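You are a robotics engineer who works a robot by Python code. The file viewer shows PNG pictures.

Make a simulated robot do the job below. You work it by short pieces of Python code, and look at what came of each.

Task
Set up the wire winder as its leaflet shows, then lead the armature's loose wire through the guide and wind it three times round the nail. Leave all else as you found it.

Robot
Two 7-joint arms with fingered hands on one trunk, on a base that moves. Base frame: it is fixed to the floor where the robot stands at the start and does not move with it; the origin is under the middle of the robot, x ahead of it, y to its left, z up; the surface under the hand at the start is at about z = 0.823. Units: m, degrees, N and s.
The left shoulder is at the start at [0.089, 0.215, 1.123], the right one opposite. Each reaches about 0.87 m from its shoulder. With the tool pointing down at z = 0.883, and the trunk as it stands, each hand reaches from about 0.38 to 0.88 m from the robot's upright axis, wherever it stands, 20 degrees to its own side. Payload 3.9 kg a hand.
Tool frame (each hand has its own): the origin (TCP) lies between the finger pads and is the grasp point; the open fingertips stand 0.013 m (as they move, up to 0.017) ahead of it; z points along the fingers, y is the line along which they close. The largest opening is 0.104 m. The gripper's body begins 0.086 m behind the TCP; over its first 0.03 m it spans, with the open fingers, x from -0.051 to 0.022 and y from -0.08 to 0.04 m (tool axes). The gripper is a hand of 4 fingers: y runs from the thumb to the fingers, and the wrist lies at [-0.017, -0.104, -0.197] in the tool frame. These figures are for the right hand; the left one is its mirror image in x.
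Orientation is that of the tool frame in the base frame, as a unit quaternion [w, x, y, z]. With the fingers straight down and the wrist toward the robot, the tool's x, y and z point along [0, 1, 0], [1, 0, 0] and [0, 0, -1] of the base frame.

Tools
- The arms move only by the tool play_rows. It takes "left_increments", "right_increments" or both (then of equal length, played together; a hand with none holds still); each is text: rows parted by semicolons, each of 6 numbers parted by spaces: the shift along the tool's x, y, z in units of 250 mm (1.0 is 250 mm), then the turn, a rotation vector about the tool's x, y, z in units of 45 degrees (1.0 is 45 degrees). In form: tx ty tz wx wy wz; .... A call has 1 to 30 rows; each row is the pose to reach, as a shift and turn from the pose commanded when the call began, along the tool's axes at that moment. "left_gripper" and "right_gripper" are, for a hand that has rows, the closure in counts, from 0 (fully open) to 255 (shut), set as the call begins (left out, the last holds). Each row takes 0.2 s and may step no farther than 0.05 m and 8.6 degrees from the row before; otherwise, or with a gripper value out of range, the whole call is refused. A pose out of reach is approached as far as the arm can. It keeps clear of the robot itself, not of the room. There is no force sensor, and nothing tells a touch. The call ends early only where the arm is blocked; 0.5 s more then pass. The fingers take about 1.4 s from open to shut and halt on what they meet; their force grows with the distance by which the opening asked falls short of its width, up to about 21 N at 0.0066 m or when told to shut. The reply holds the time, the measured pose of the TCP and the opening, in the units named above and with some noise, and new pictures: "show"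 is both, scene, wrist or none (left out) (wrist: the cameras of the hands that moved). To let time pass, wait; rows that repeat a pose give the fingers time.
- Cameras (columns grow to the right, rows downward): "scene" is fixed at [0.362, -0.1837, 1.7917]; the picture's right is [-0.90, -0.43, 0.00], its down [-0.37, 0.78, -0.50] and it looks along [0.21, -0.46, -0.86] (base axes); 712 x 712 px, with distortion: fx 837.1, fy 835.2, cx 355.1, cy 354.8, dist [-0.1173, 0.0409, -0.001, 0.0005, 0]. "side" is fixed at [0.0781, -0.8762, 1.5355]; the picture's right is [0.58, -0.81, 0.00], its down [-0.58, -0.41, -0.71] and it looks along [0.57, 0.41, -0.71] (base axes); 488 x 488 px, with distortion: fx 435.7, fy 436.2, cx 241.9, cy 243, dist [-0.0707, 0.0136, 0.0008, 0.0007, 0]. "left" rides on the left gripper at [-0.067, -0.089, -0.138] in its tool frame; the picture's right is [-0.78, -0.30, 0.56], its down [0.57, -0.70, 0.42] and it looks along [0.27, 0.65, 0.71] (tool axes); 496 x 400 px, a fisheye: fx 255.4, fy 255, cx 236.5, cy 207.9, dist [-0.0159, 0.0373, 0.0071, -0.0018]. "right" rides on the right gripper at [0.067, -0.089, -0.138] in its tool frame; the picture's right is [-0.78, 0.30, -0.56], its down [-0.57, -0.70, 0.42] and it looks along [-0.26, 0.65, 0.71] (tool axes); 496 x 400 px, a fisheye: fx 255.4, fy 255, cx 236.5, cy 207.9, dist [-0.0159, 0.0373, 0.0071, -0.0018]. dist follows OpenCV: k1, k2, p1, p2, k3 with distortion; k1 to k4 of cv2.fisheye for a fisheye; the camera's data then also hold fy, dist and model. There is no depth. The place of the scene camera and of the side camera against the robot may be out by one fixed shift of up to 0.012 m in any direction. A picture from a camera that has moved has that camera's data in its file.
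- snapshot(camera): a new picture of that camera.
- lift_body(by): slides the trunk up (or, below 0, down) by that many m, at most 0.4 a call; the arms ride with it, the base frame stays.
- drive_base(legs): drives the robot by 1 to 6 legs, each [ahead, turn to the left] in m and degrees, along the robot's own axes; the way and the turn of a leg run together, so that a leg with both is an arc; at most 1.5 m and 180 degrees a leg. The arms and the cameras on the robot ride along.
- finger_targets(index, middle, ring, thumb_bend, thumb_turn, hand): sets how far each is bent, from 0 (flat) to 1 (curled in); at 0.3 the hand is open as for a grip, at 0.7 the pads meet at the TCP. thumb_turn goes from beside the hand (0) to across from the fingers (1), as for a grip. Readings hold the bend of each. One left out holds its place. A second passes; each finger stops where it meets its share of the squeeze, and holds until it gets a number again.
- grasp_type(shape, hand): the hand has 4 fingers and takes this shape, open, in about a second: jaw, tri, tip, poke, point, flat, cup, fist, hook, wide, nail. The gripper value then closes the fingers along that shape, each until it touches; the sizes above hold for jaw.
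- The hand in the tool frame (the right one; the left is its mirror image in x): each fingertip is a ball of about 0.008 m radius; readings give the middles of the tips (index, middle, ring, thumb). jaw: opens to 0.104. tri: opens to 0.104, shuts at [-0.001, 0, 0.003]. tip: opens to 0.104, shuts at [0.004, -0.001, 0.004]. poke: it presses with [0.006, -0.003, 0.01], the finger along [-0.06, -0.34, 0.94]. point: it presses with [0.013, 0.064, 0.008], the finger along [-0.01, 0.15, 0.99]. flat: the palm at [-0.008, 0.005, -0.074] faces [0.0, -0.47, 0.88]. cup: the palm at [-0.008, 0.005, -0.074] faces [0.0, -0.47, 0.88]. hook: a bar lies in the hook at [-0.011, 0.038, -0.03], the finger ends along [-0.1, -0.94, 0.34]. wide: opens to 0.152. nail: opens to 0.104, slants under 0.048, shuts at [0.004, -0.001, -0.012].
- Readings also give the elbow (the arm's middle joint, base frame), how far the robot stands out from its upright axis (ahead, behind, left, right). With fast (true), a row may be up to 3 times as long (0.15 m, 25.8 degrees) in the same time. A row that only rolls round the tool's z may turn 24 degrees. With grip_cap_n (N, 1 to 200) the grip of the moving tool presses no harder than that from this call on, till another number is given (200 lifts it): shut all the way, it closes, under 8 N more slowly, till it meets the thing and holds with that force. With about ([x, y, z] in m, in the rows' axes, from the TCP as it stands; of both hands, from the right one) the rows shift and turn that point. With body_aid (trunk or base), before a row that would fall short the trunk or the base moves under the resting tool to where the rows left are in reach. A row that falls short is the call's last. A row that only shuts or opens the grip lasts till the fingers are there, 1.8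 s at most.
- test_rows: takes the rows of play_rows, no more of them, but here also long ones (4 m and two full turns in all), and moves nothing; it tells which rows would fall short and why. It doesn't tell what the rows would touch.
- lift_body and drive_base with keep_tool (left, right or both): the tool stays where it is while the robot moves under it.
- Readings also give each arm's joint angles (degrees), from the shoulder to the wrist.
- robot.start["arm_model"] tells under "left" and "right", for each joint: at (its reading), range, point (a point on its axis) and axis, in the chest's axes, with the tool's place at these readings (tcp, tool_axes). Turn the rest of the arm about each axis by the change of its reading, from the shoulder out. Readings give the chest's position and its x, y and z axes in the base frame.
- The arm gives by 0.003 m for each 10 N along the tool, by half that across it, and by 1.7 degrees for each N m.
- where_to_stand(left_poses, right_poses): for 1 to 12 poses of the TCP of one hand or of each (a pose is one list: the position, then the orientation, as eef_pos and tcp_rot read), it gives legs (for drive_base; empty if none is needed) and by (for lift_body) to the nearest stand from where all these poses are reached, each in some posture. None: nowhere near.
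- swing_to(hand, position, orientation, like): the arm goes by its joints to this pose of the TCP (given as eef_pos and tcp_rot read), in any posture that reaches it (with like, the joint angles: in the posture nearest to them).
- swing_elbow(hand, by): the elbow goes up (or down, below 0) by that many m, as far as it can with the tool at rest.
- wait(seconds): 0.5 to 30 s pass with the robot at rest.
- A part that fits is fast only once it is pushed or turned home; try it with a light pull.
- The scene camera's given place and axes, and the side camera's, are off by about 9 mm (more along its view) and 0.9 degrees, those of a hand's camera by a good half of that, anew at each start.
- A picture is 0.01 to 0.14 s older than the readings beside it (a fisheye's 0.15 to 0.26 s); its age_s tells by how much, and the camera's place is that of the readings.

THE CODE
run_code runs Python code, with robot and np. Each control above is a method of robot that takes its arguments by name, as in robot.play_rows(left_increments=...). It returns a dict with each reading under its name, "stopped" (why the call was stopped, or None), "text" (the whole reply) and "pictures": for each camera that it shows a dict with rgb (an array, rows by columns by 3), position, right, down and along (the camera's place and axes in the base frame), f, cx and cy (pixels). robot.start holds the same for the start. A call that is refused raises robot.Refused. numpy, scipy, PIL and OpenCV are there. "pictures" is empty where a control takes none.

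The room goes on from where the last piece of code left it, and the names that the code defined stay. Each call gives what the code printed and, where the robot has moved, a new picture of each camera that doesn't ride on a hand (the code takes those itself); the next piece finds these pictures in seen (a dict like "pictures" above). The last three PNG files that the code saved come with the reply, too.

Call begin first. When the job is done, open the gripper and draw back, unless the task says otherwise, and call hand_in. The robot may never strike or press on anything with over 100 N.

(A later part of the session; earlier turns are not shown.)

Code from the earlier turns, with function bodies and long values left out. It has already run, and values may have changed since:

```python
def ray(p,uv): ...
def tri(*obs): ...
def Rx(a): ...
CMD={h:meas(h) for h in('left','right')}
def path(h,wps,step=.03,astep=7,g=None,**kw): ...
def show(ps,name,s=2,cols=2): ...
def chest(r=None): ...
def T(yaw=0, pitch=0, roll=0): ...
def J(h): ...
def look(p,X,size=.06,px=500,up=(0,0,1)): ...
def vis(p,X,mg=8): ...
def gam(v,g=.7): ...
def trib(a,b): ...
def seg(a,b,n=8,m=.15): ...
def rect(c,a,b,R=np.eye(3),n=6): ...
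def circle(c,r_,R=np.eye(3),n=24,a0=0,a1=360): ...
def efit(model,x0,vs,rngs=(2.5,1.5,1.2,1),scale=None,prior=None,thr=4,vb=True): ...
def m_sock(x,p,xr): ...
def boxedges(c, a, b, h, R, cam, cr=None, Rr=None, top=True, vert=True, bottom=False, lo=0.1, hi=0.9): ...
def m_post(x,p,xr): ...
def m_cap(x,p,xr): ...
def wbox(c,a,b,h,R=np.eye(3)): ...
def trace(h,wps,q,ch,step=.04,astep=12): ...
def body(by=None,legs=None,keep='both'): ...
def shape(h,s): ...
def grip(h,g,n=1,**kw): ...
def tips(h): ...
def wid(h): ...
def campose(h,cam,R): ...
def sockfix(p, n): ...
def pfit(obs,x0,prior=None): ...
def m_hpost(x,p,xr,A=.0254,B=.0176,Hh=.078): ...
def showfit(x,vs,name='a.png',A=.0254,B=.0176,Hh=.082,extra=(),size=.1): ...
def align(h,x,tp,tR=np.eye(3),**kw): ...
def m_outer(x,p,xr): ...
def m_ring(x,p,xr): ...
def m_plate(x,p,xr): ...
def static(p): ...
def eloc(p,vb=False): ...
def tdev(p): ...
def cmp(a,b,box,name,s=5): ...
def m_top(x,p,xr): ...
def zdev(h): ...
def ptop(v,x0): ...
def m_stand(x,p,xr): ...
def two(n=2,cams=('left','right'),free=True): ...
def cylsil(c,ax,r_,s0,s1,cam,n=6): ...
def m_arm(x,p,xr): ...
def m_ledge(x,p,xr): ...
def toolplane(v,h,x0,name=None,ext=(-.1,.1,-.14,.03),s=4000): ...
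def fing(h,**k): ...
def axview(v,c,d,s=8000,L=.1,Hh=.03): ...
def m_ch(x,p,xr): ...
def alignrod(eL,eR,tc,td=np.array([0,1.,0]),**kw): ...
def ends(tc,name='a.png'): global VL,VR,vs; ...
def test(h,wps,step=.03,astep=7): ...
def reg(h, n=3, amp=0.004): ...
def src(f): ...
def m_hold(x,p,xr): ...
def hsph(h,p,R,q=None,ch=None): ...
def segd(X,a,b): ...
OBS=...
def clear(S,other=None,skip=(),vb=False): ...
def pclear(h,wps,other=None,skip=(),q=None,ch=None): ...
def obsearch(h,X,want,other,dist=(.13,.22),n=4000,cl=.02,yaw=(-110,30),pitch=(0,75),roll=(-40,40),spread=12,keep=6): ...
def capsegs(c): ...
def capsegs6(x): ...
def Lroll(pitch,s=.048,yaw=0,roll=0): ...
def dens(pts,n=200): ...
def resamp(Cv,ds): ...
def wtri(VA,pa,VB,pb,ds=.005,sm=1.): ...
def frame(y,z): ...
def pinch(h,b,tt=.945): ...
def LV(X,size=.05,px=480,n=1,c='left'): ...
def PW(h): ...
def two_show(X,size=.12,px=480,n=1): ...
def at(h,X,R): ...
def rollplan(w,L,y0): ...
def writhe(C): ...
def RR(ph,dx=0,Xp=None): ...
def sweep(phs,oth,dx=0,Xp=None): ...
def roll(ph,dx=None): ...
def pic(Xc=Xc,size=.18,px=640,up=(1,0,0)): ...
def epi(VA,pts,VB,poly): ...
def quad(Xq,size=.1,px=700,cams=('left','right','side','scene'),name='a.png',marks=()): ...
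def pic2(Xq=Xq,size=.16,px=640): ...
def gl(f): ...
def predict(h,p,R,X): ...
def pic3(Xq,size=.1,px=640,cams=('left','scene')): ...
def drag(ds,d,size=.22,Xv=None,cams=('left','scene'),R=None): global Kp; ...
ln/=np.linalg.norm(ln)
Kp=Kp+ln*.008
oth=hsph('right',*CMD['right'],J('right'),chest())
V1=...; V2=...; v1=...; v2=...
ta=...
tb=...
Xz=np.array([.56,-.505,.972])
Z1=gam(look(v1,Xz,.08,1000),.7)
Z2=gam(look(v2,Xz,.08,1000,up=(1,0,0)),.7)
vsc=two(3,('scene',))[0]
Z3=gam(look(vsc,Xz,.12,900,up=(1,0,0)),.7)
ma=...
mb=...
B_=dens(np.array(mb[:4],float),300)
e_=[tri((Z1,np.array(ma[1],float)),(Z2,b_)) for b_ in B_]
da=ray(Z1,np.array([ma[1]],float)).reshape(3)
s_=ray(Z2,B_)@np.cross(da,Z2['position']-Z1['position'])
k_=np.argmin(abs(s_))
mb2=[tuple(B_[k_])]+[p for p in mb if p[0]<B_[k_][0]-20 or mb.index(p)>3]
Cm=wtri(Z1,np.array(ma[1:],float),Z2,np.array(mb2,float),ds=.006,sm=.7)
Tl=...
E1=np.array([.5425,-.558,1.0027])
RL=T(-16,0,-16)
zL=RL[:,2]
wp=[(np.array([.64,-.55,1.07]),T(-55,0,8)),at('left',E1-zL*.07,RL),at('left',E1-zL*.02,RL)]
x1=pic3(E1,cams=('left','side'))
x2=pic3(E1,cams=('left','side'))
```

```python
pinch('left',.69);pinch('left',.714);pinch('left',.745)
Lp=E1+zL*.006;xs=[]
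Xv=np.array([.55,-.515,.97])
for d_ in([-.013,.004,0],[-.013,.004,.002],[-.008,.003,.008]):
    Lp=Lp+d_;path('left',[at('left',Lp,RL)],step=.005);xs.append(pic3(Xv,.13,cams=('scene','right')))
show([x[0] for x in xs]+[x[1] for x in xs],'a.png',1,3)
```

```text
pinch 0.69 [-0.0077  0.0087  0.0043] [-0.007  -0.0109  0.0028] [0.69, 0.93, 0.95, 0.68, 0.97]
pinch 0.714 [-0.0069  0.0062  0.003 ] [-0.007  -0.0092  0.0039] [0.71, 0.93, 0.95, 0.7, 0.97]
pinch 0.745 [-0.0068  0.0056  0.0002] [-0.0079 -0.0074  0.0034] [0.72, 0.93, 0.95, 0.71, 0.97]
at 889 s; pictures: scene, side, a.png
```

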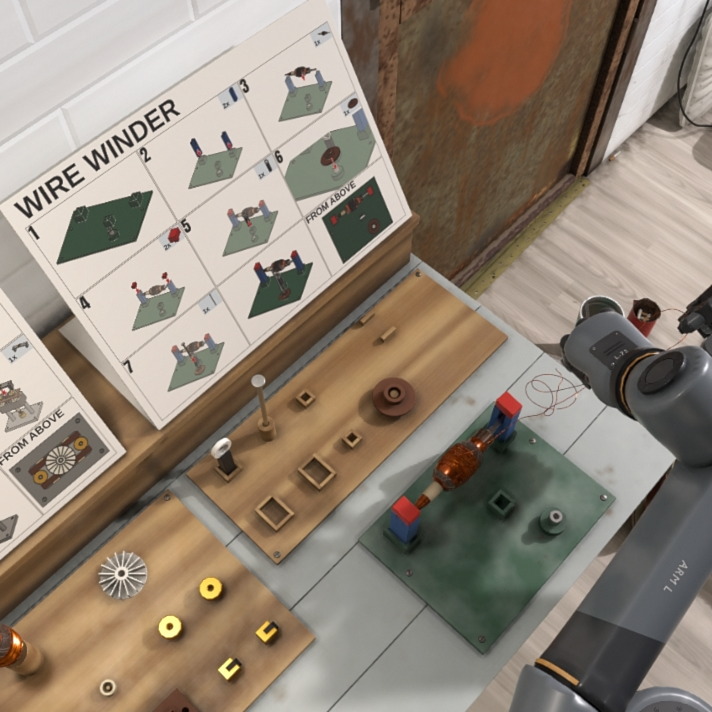

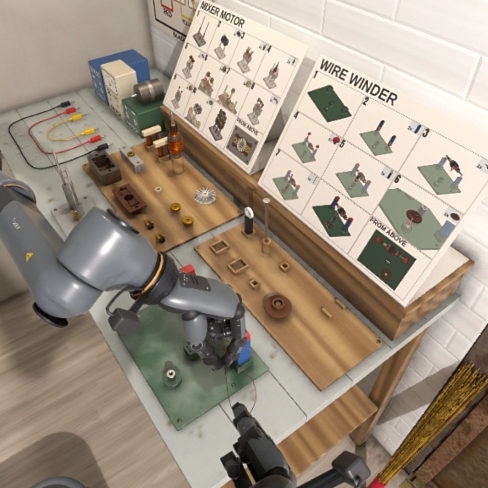

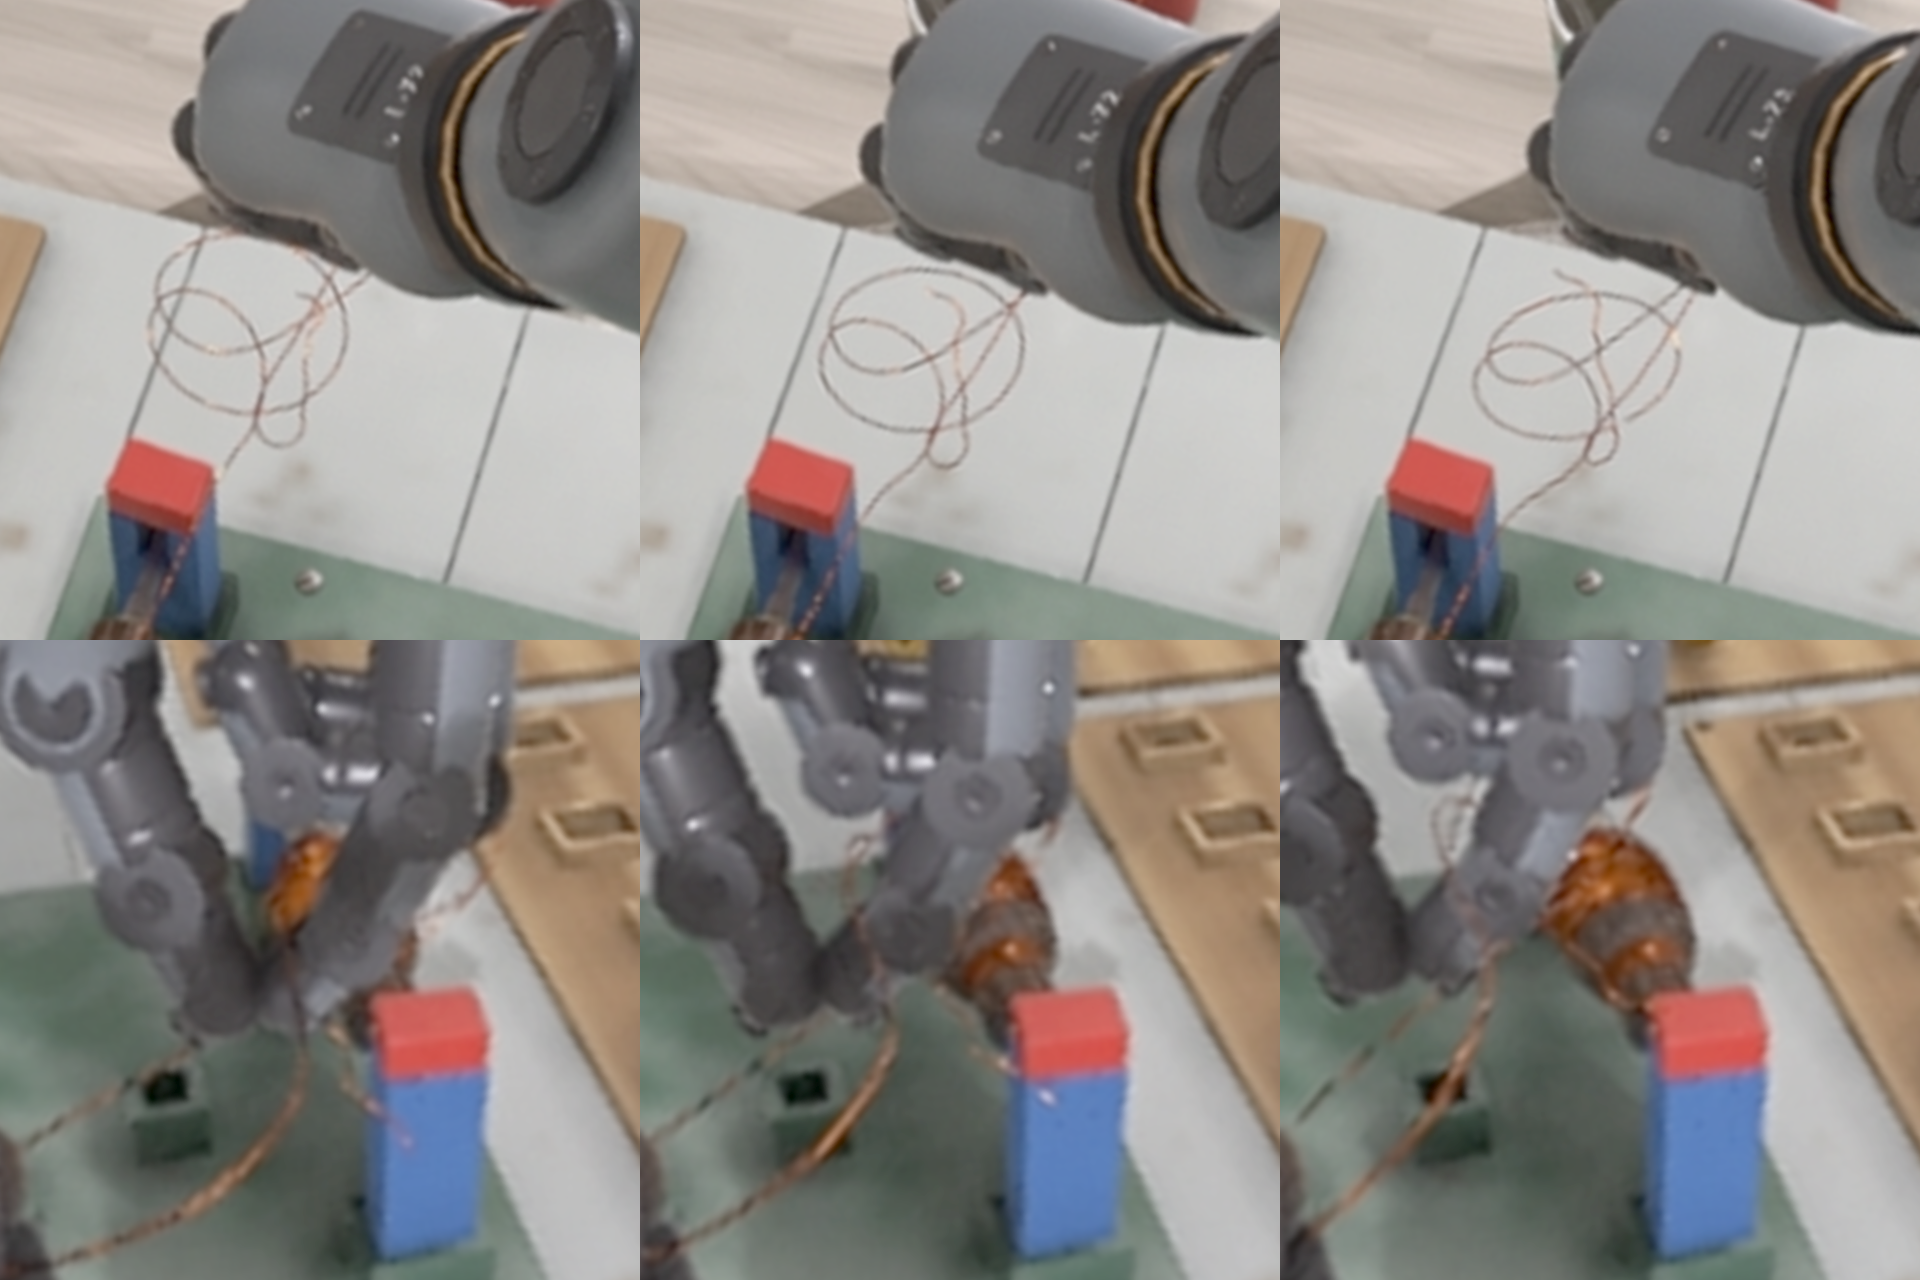

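```python
vs4=two(4,('left','scene','right','side'))
Xv=np.array([.54,-.505,.965])
show([gam(look(v,Xv,s_,900,up=(1,0,0) if i==1 else (0,0,1)),.7) for i,(v,s_) in enumerate(zip(vs4,(.14,.1,.14,.14)))],'a.png',1,2)
```

```text
at 889 s; pictures: a.png
```

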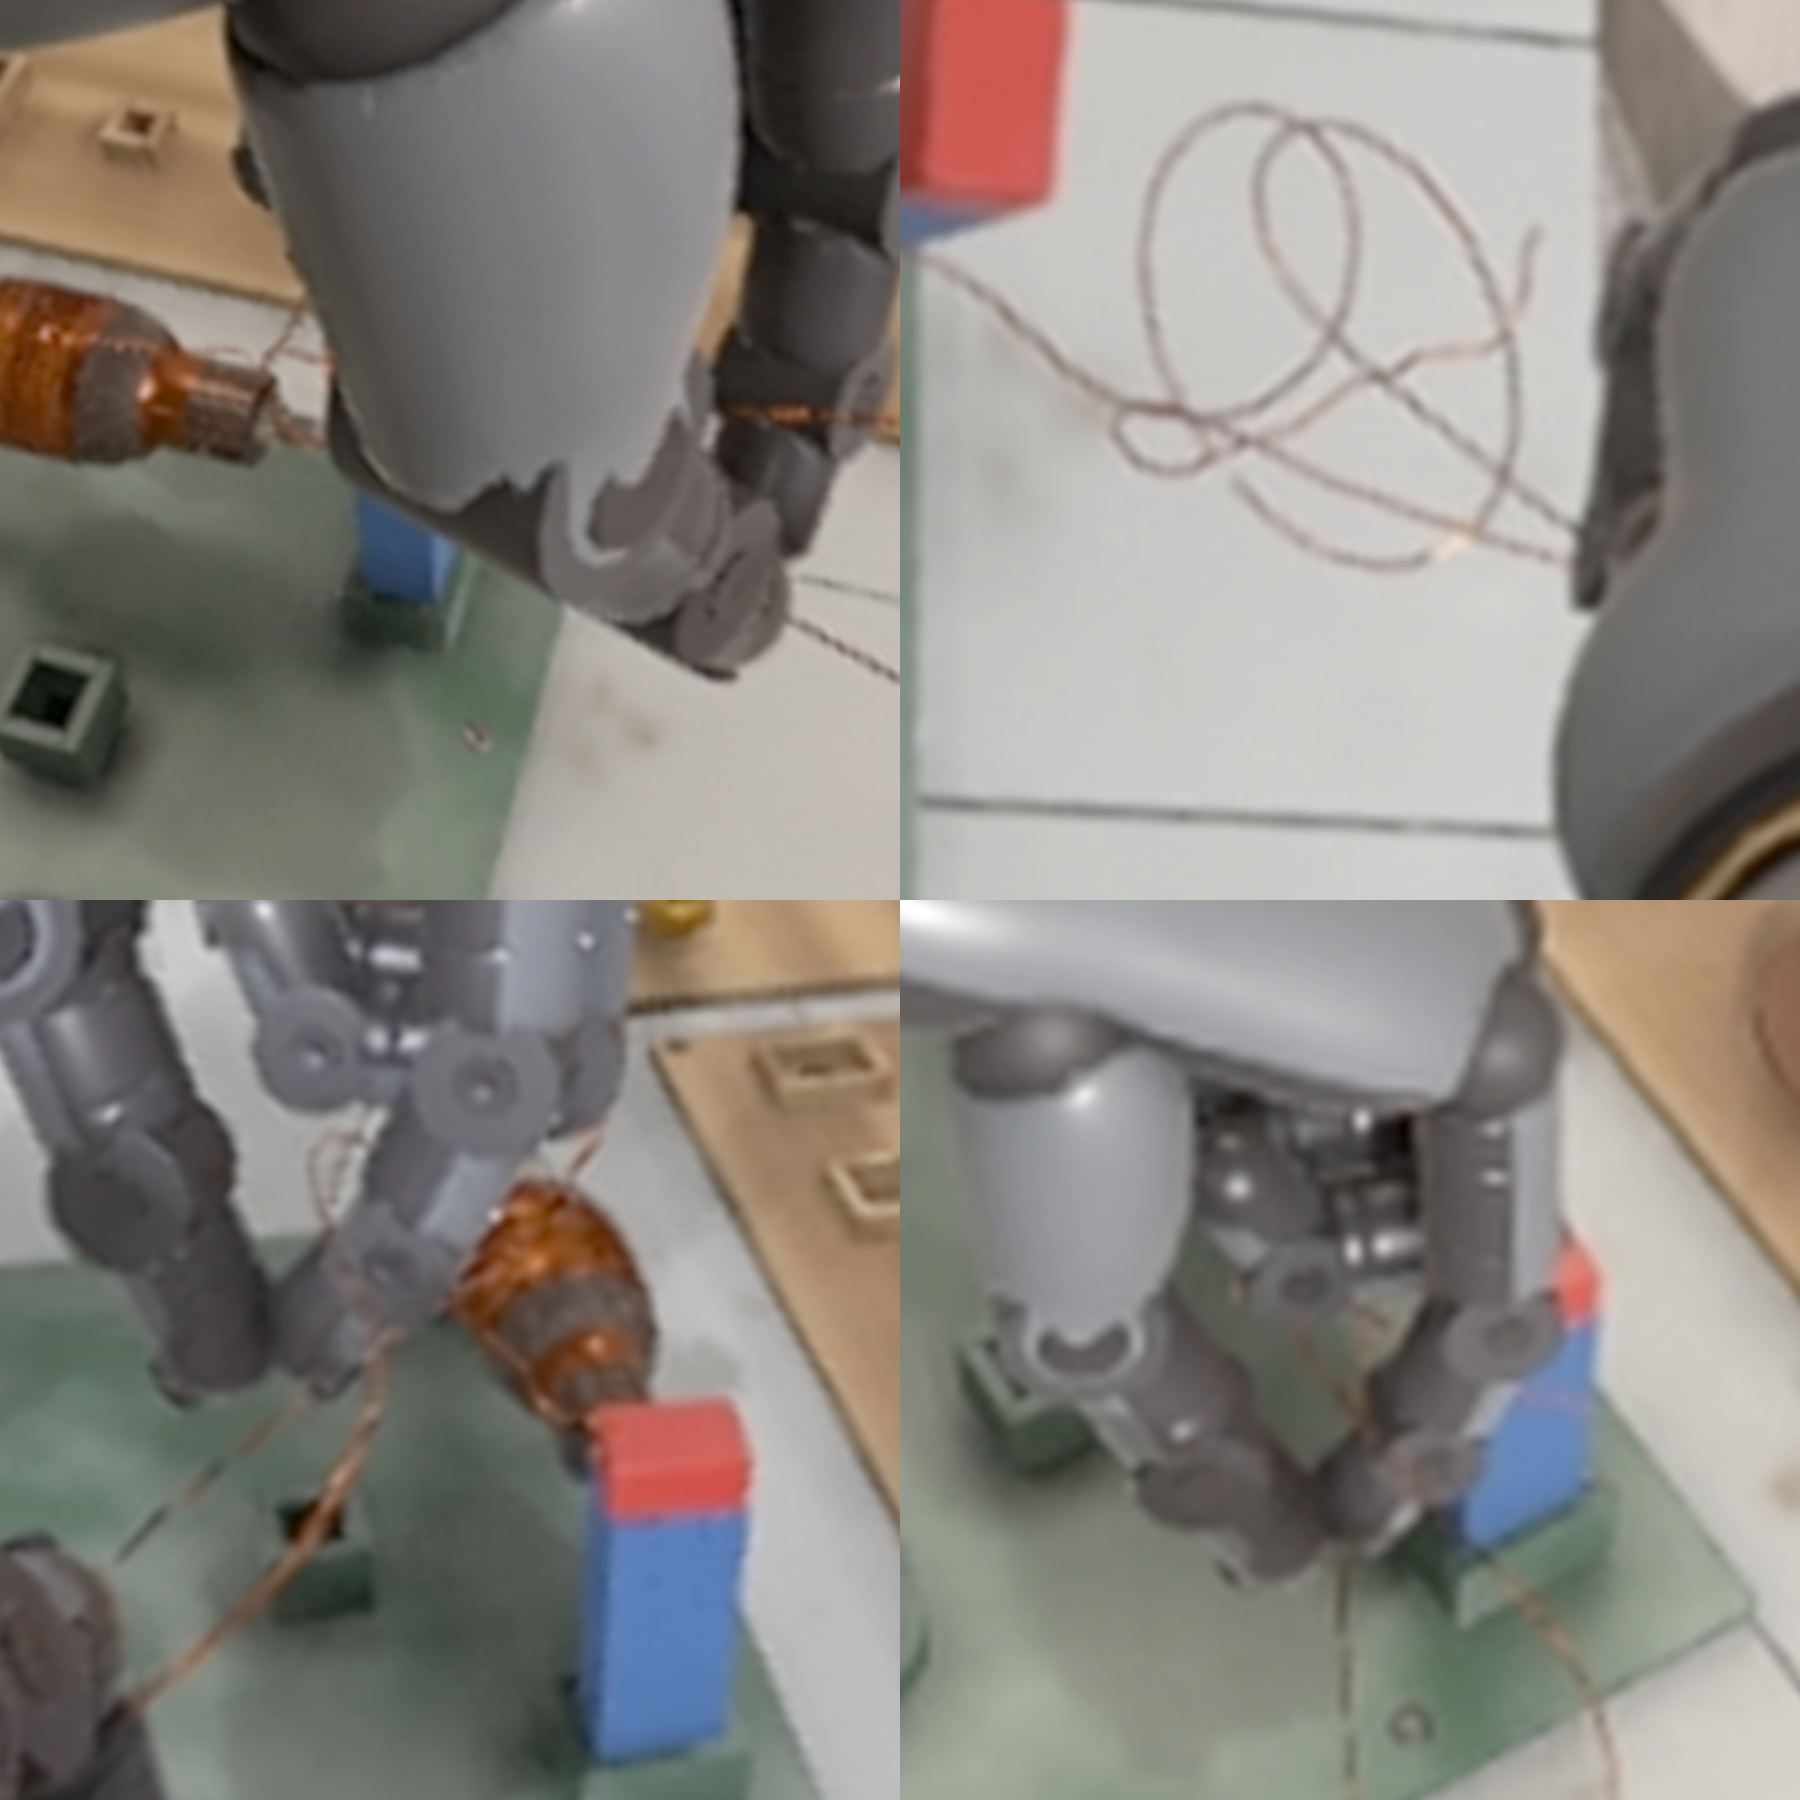

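```python
Pk=PW('right');r0=Lp-Pk;print(Pk,r0)
def arcL(a_,du=0): 
    Rr=Rx(a_);return at('left',Pk+Rr@r0+[du,0,0],Rx(a_*.6)@RL)
print(pclear('left',[arcL(a_) for a_ in(15,30,45,60)],oth,skip=('tail','coil')))
xs=[]
for a_ in(14,28,42):
    path('left',[arcL(a_)],step=.005,astep=4);xs.append(pic3(np.array([.54,-.51,.985]),.15,cams=('scene','right')))
show([x[0] for x in xs]+[x[1] for x in xs],'a.png',1,3)
```

```text
[ 0.4853 -0.6282  1.0297] [ 0.0227  0.0796 -0.0228]
(np.float64(0.052), 'other', 'margin', 31, 'err', np.float64(0.0), array([110.,  14., -89.,  85.,  79., -84.,  73.]))
at 893 s; pictures: scene, side, a.png
```

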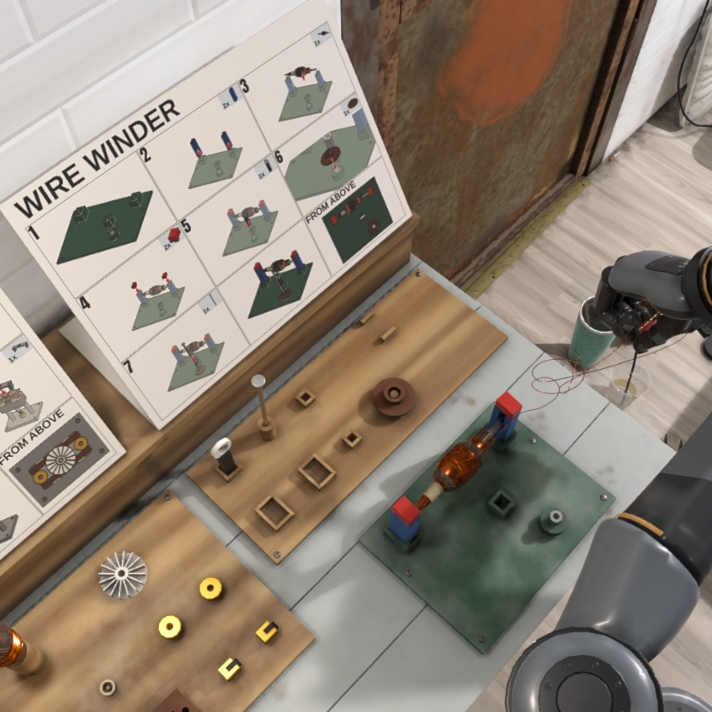

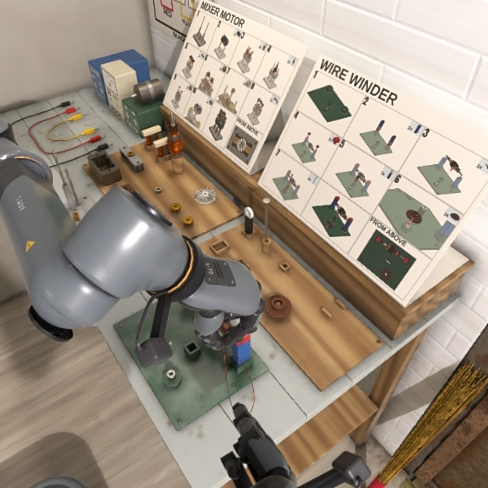

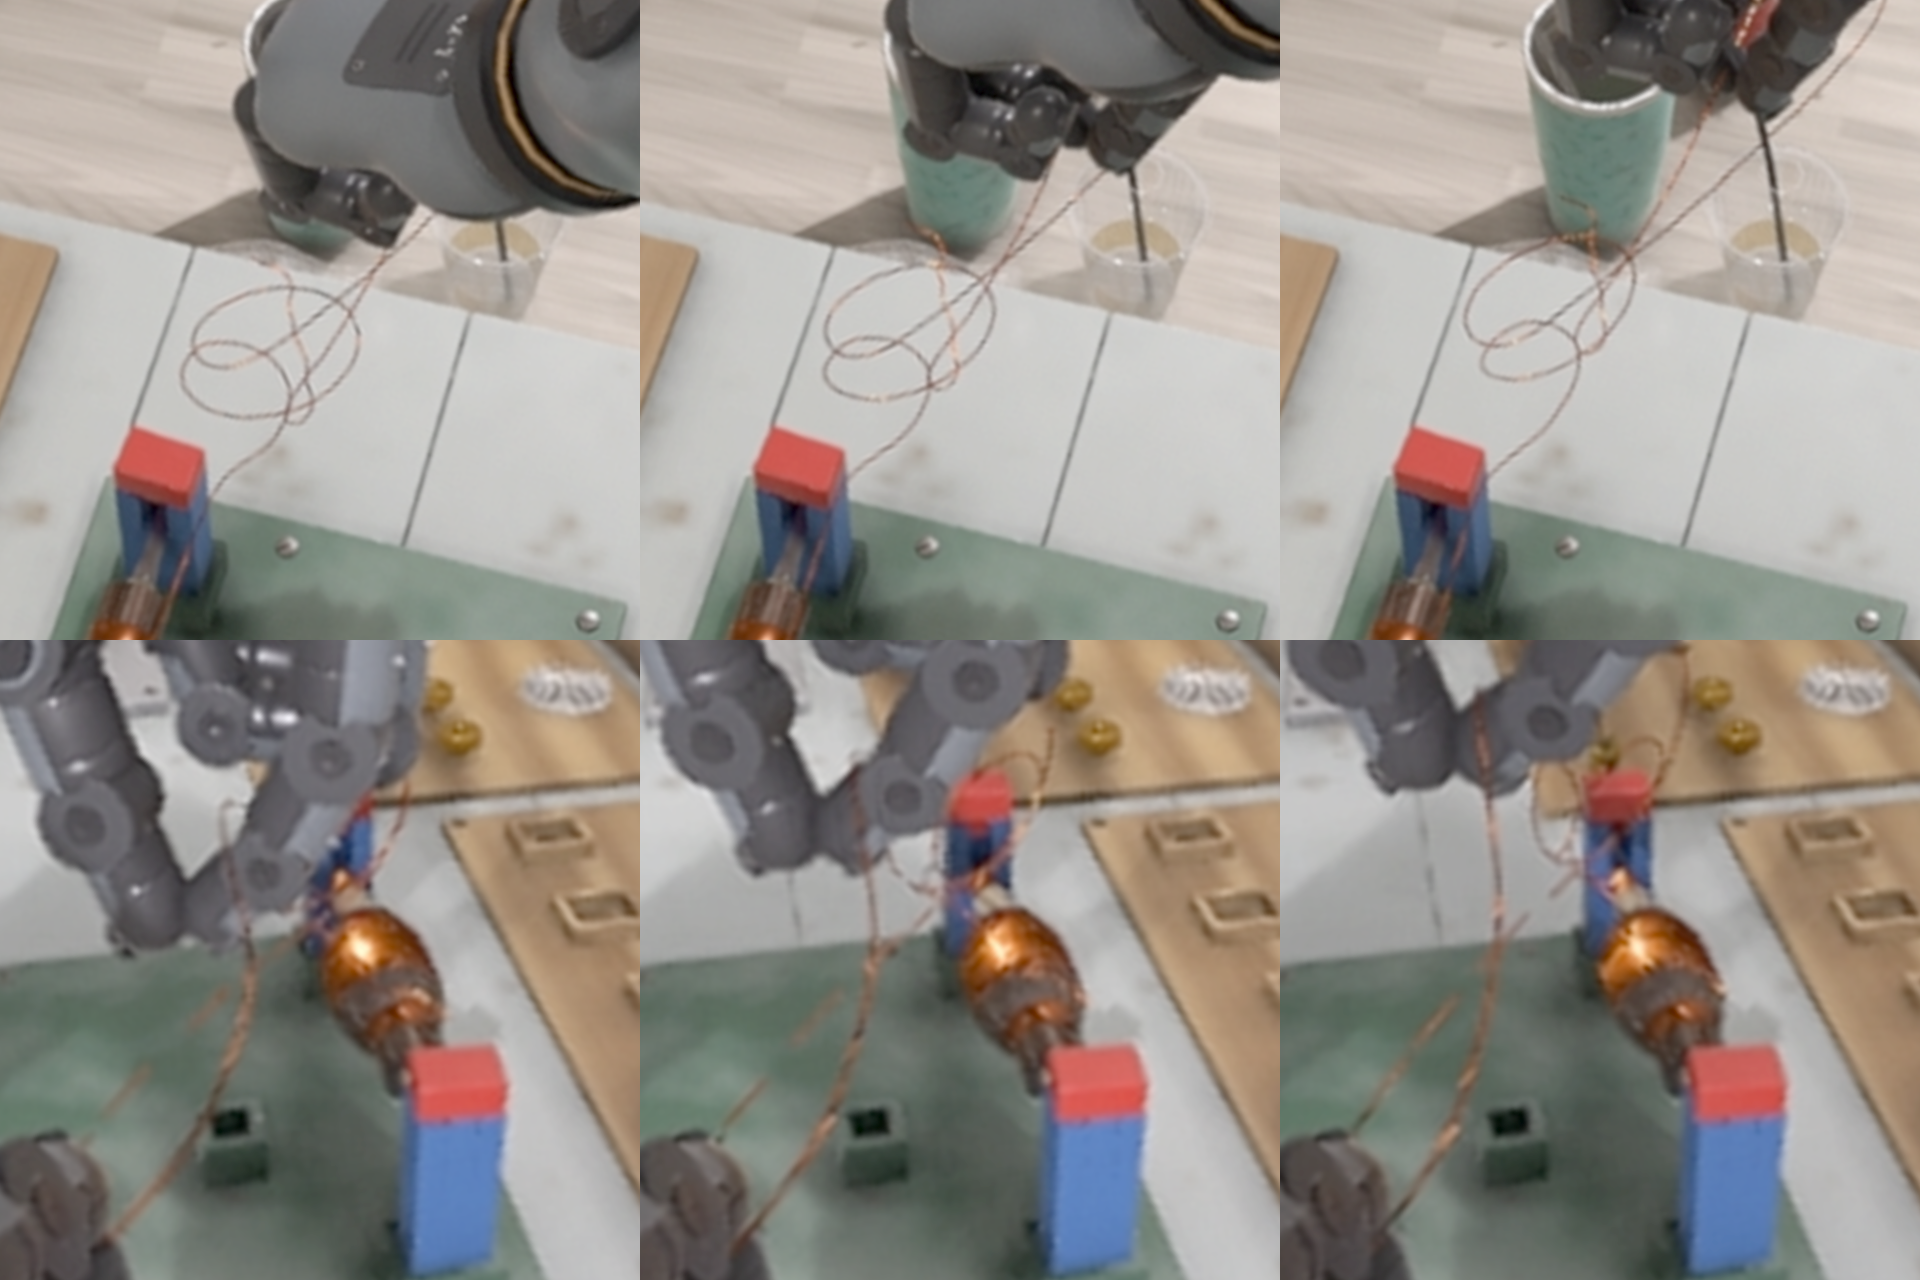

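```python
vs4=two(4,('left','scene','right','side'))
Xv=np.array([.545,-.505,.99])
Zs=[gam(look(v,Xv,s_,900,up=(1,0,0) if i==1 else (0,0,1)),.7) for i,(v,s_) in enumerate(zip(vs4,(.14,.1,.11,.14)))]
show(Zs,'a.png',1,2)
```

```text
at 893 s; pictures: a.png
```

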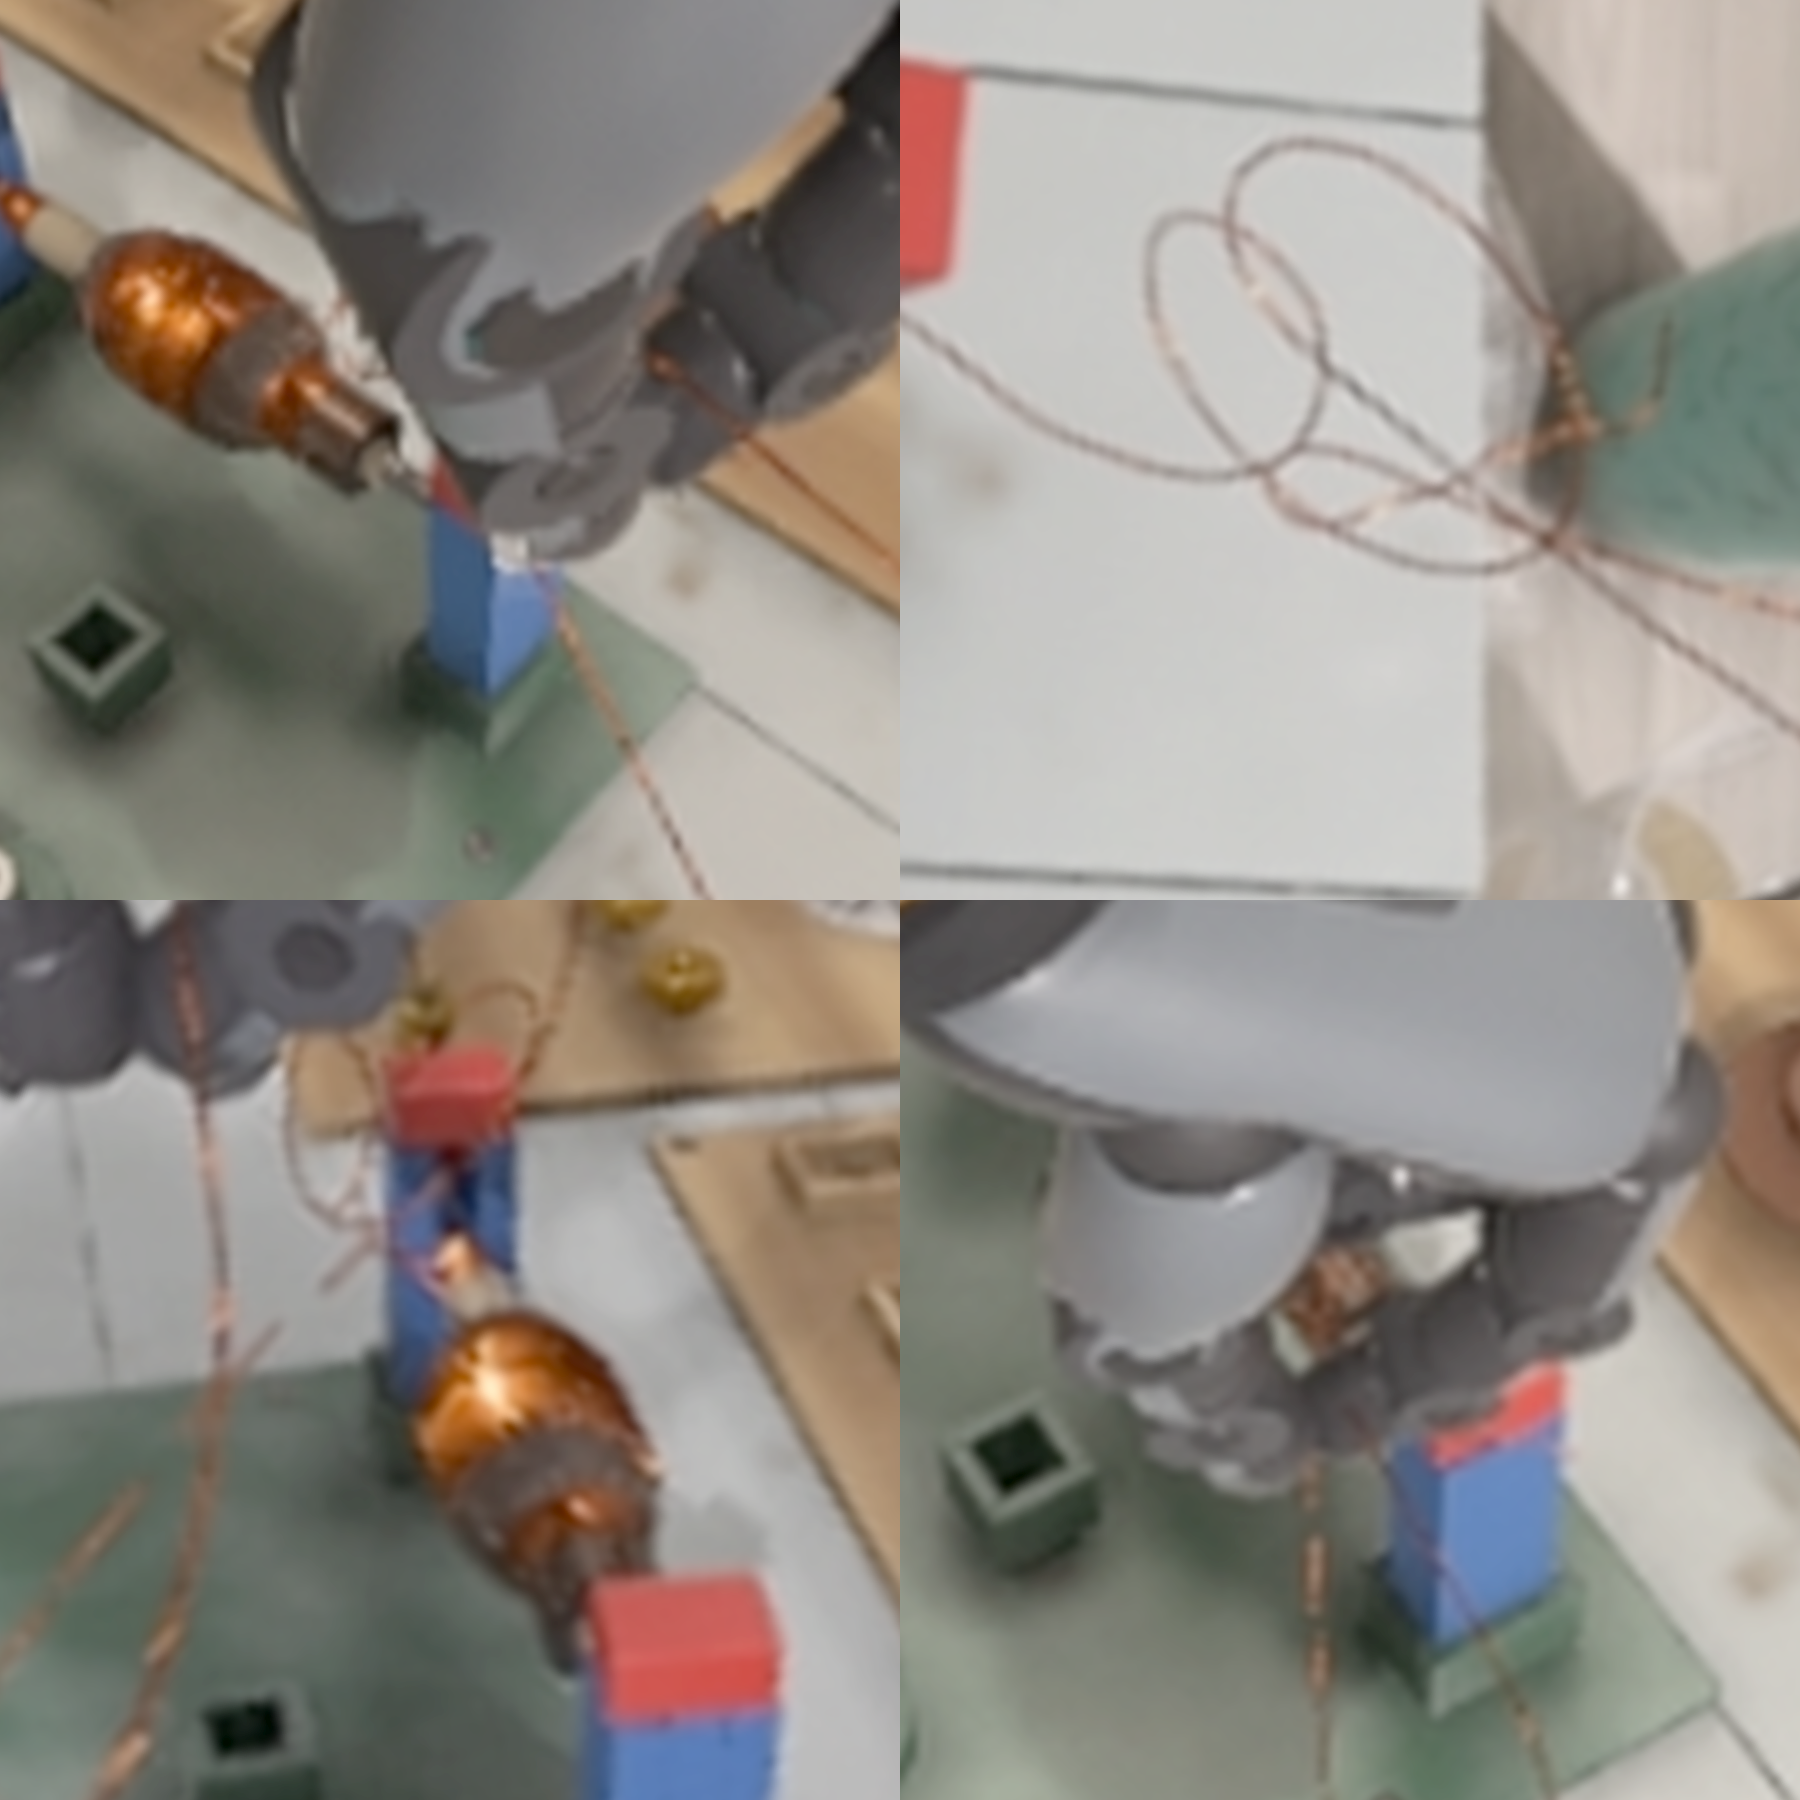

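```python
path('left',[arcL(a_,.012) for a_ in(28,14,0,-4)],step=.006,astep=5)
Kp=Kp-ln*.016;path('right',[at('right',Kp,CMD['right'][1])],step=.004)
xs=[pic3(np.array([.535,-.515,.975]),.13,cams=('scene','right'))]
Lp=PW('left').copy();RLc=CMD['left'][1]
for d_ in([-.018,.004,0],[-.018,.008,0]):
    Lp=Lp+d_;path('left',[at('left',Lp,RLc)],step=.005);xs.append(pic3(np.array([.535,-.515,.975]),.13,cams=('scene','right')))
show([x[0] for x in xs]+[x[1] for x in xs],'a.png',1,3);print(Lp,Kp)
```

```text
[ 0.484  -0.5384  1.0014] [ 0.4779 -0.6411  1.0356]
at 900 s; pictures: scene, side, a.png
```

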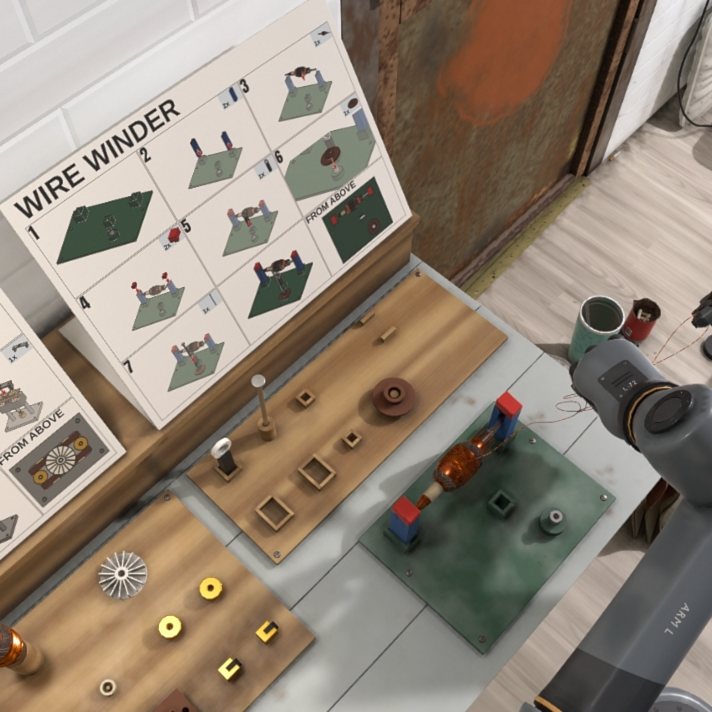

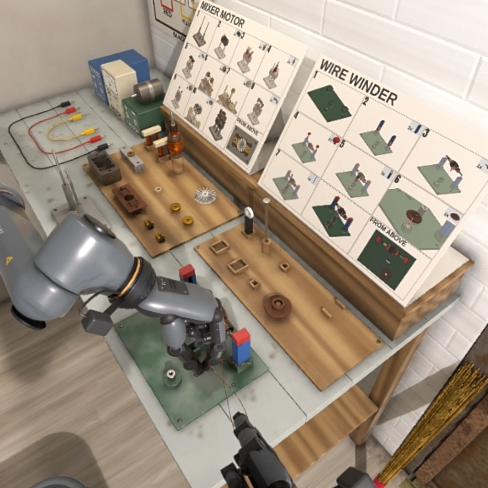

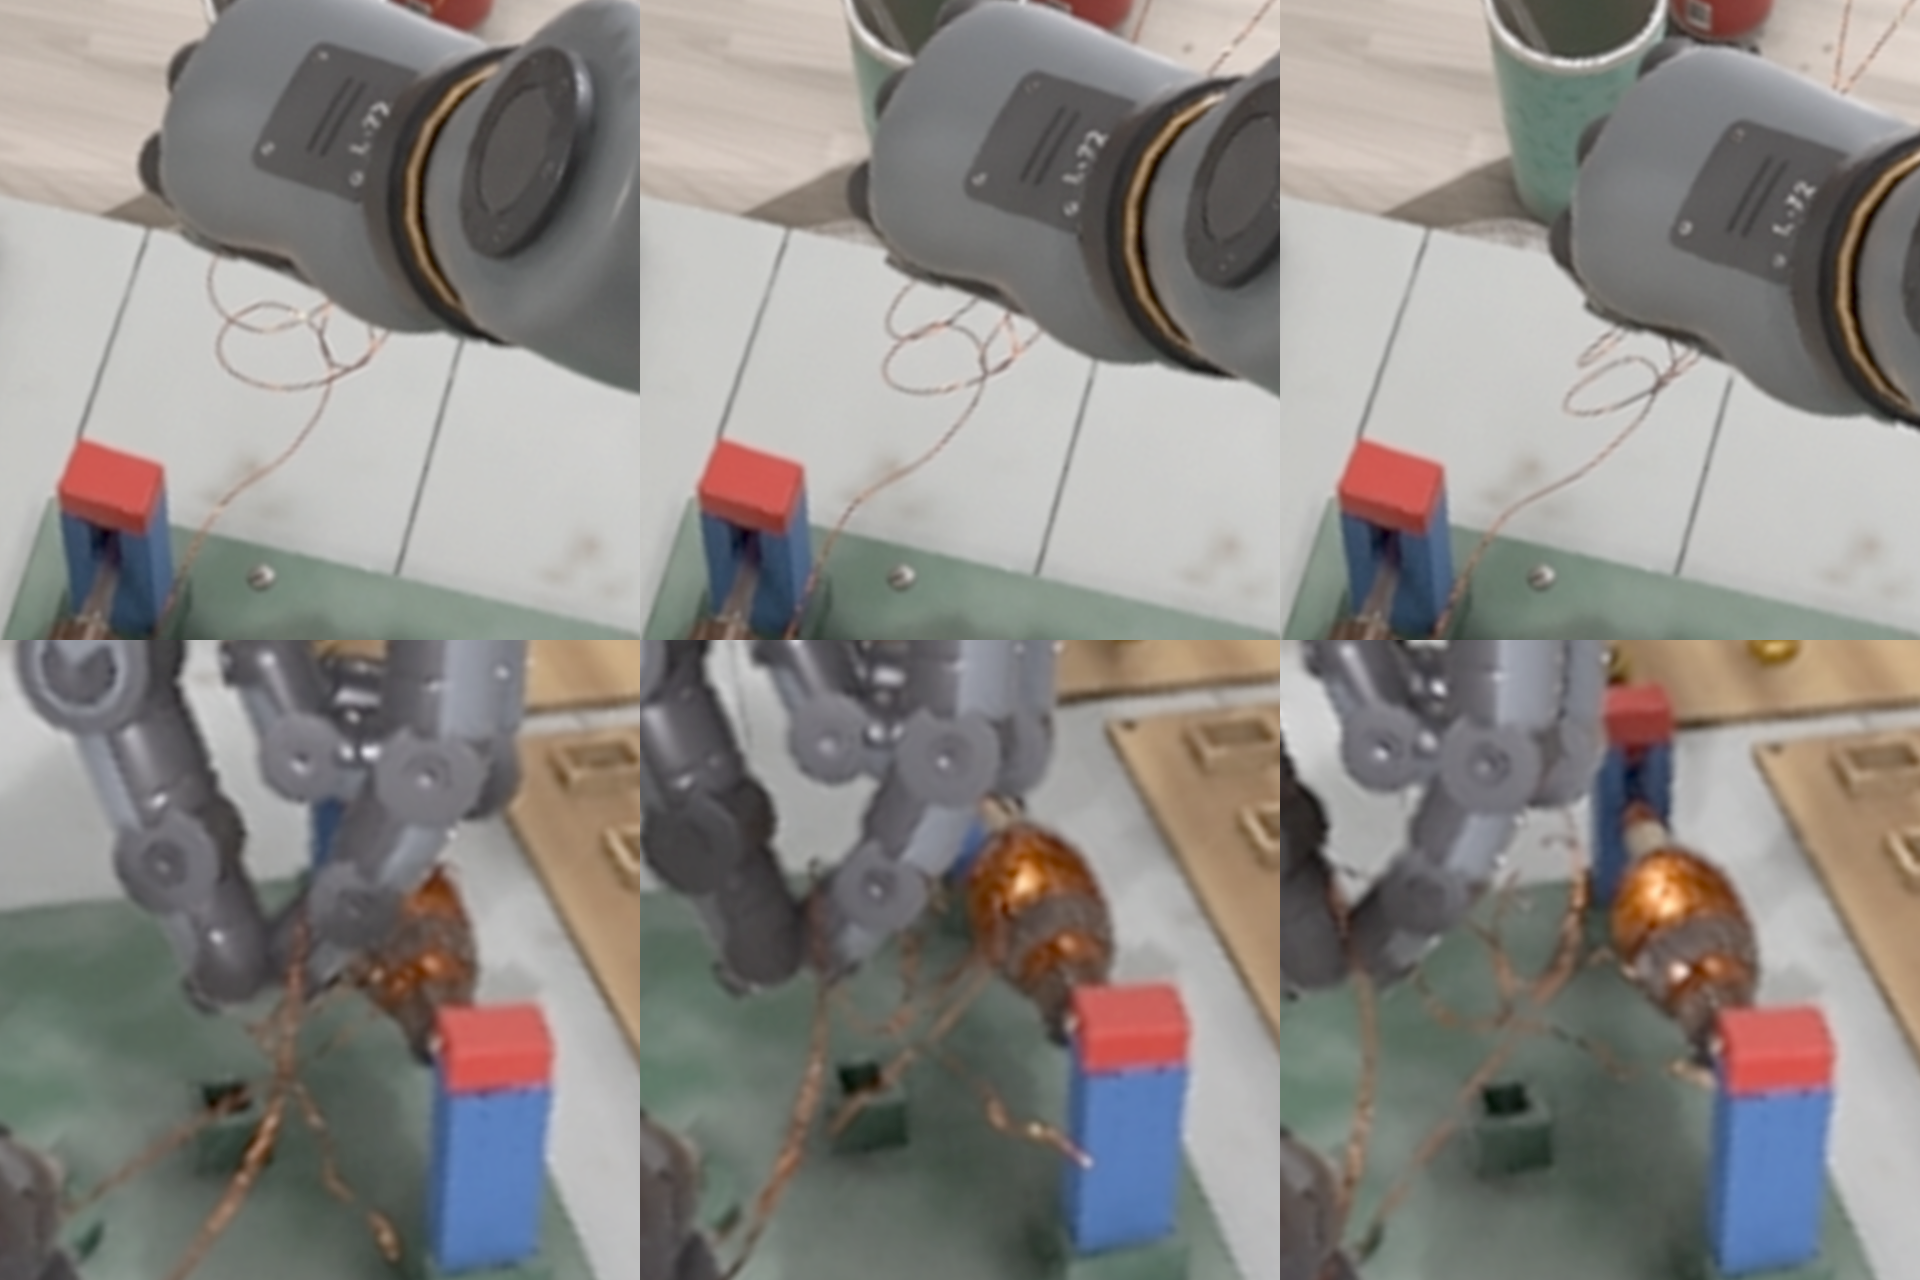

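```python
Lp=np.array([.525,-.558,1.008]);path('left',[at('left',Lp,RLc)],step=.006)
pinch('left',.70);pinch('left',.64)
path('left',[at('left',Lp-RLc[:,2]*.06,RLc)],step=.008)
oth=hsph('right',*CMD['right'],J('right'),chest())
OBS['coil']=([.555,-.50,.975],[.55,-.53,.98],.035)
Xl=np.array([.548,-.52,.978])
A1=obsearch('left',Xl,(0,.1,1),oth,dist=(.075,.14),n=6000,yaw=(-110,10),pitch=(-20,60),roll=(-50,50),keep=3,cl=.012)
A2=obsearch('left',Xl,(-.9,.1,.4),oth,dist=(.075,.14),n=8000,yaw=(-70,30),pitch=(10,85),roll=(-50,70),keep=3,cl=.012)
A3=obsearch('left',Xl,(-.4,.7,.55),oth,dist=(.075,.14),n=8000,yaw=(-110,30),pitch=(0,85),roll=(-50,70),keep=3,cl=.012)
```

```text
pinch 0.7 [-0.0074  0.0077  0.0047] [-0.006  -0.0098  0.0042] [0.7, 0.93, 0.95, 0.7, 0.98]
pinch 0.64 [-0.0082  0.0153  0.0041] [-0.0077 -0.0187  0.003 ] [0.64, 0.93, 0.95, 0.64, 0.96]
0 [-73. -15.  16.] [ 0.658 -0.536  0.924] [406. 192.] 0.076 [0.01 0.13 0.99] 0.016 coil [ 82.   0. -75.  39.  76. -55. -23.] 23
1 [-60. -13.  15.] [ 0.667 -0.518  0.923] [439. 206.] 0.076 [0.09 0.08 0.99] 0.015 coil [ 80.   3. -76.  42.  70. -55.  -7.] 26
2 [-37. -18.  21.] [ 0.652 -0.463  0.935] [418. 182.] 0.081 [-0.04  0.06  1.  ] 0.02 coil [ 79.  11. -80.  58.  57. -68.  22.] 34
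0 [-46.  23.  69.] [ 0.636 -0.467  1.05 ] [389. 145.] 0.076 [-0.93  0.08  0.36] 0.018 coil [ 75.  21. -95.  85. -12. -85.  55.] 30
1 [-45.  45.  67.] [ 0.621 -0.459  1.068] [440. 206.] 0.076 [-0.95 -0.01  0.32] 0.014 tail [ 67.  21. -91.  85. -32. -90.  70.] 25
2 [-65.  22.  62.] [ 0.645 -0.525  1.031] [366. 240.] 0.078 [-0.93  0.11  0.35] 0.015 coil [ 70.  24. -90.  85. -20. -58.  54.] 47
0 [-41.  34.   6.] [ 0.676 -0.502  0.971] [435. 195.] 0.08 [-0.37  0.72  0.59] 0.014 coil [ 51.  26. -64.  78.  -4. -23.  61.] 49
1 [-106.   23.   61.] [ 0.63  -0.583  1.048] [424. 197.] 0.082 [-0.43  0.71  0.55] 0.016 coil [ 56.  25. -67.  78. -23.   0.  30.] 48
2 [-86.  18.  33.] [ 0.649 -0.57   0.982] [367. 204.] 0.077 [-0.4   0.64  0.66] 0.014 coil [ 73.  26. -85.  78.  37. -14.  11.] 49
at 906 s; pictures: scene, side
```

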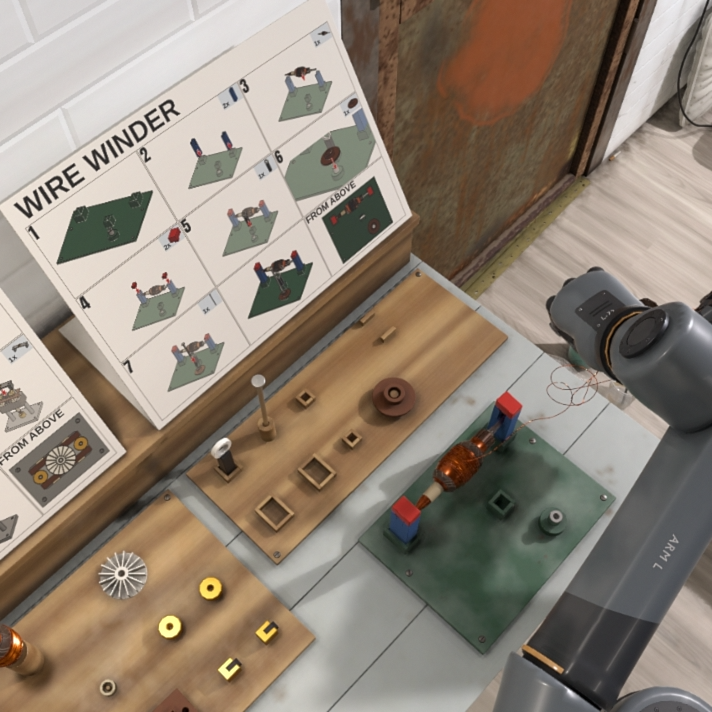

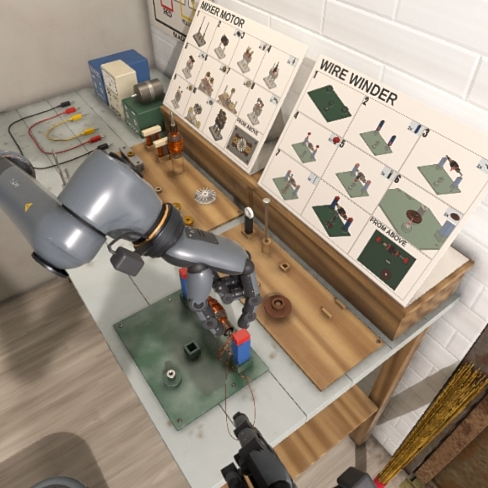

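```python
Xl=np.array([.538,-.52,.975]);off=np.array([-.008,0,.012]);vv=[]
OBS['coil']=([.545,-.505,.975],[.54,-.53,.98],.033)
for pre,ps in(([(np.array([.62,-.50,1.06]),T(-35,20,0))],A3[0]),([(np.array([.66,-.51,1.04]),T(-55,25,40))],A2[2]),([(np.array([.68,-.52,1.03]),T(-60,0,30))],A1[1])):
    wp=pre+[(ps[0]+off,ps[1])];c_=pclear('left',wp,oth);print(c_)
    if c_[0]<.008:break
    path('left',wp);vv.append(two(3,('left',))[0])
Zs=[gam(look(v,Xl,.1,950,up=(1,0,0) if i==2 else (0,0,1)),.7) for i,v in enumerate(vv)]
show(Zs,'a.png',1,2)
```

```text
(np.float64(0.026), 'coil', 'margin', 38, 'err', np.float64(0.0), array([ 49.,  26., -62.,  82.,  -1., -26.,  56.]))
(np.float64(0.026), 'coil', 'margin', 44, 'err', np.float64(0.0), array([ 58.,  21., -75.,  86., -26., -56.,  39.]))
(np.float64(0.029), 'coil', 'margin', 29, 'err', np.float64(0.0), array([ 78.,   6., -72.,  50.,  64., -59.,  -4.]))
at 913 s; pictures: scene, side, a.png
```

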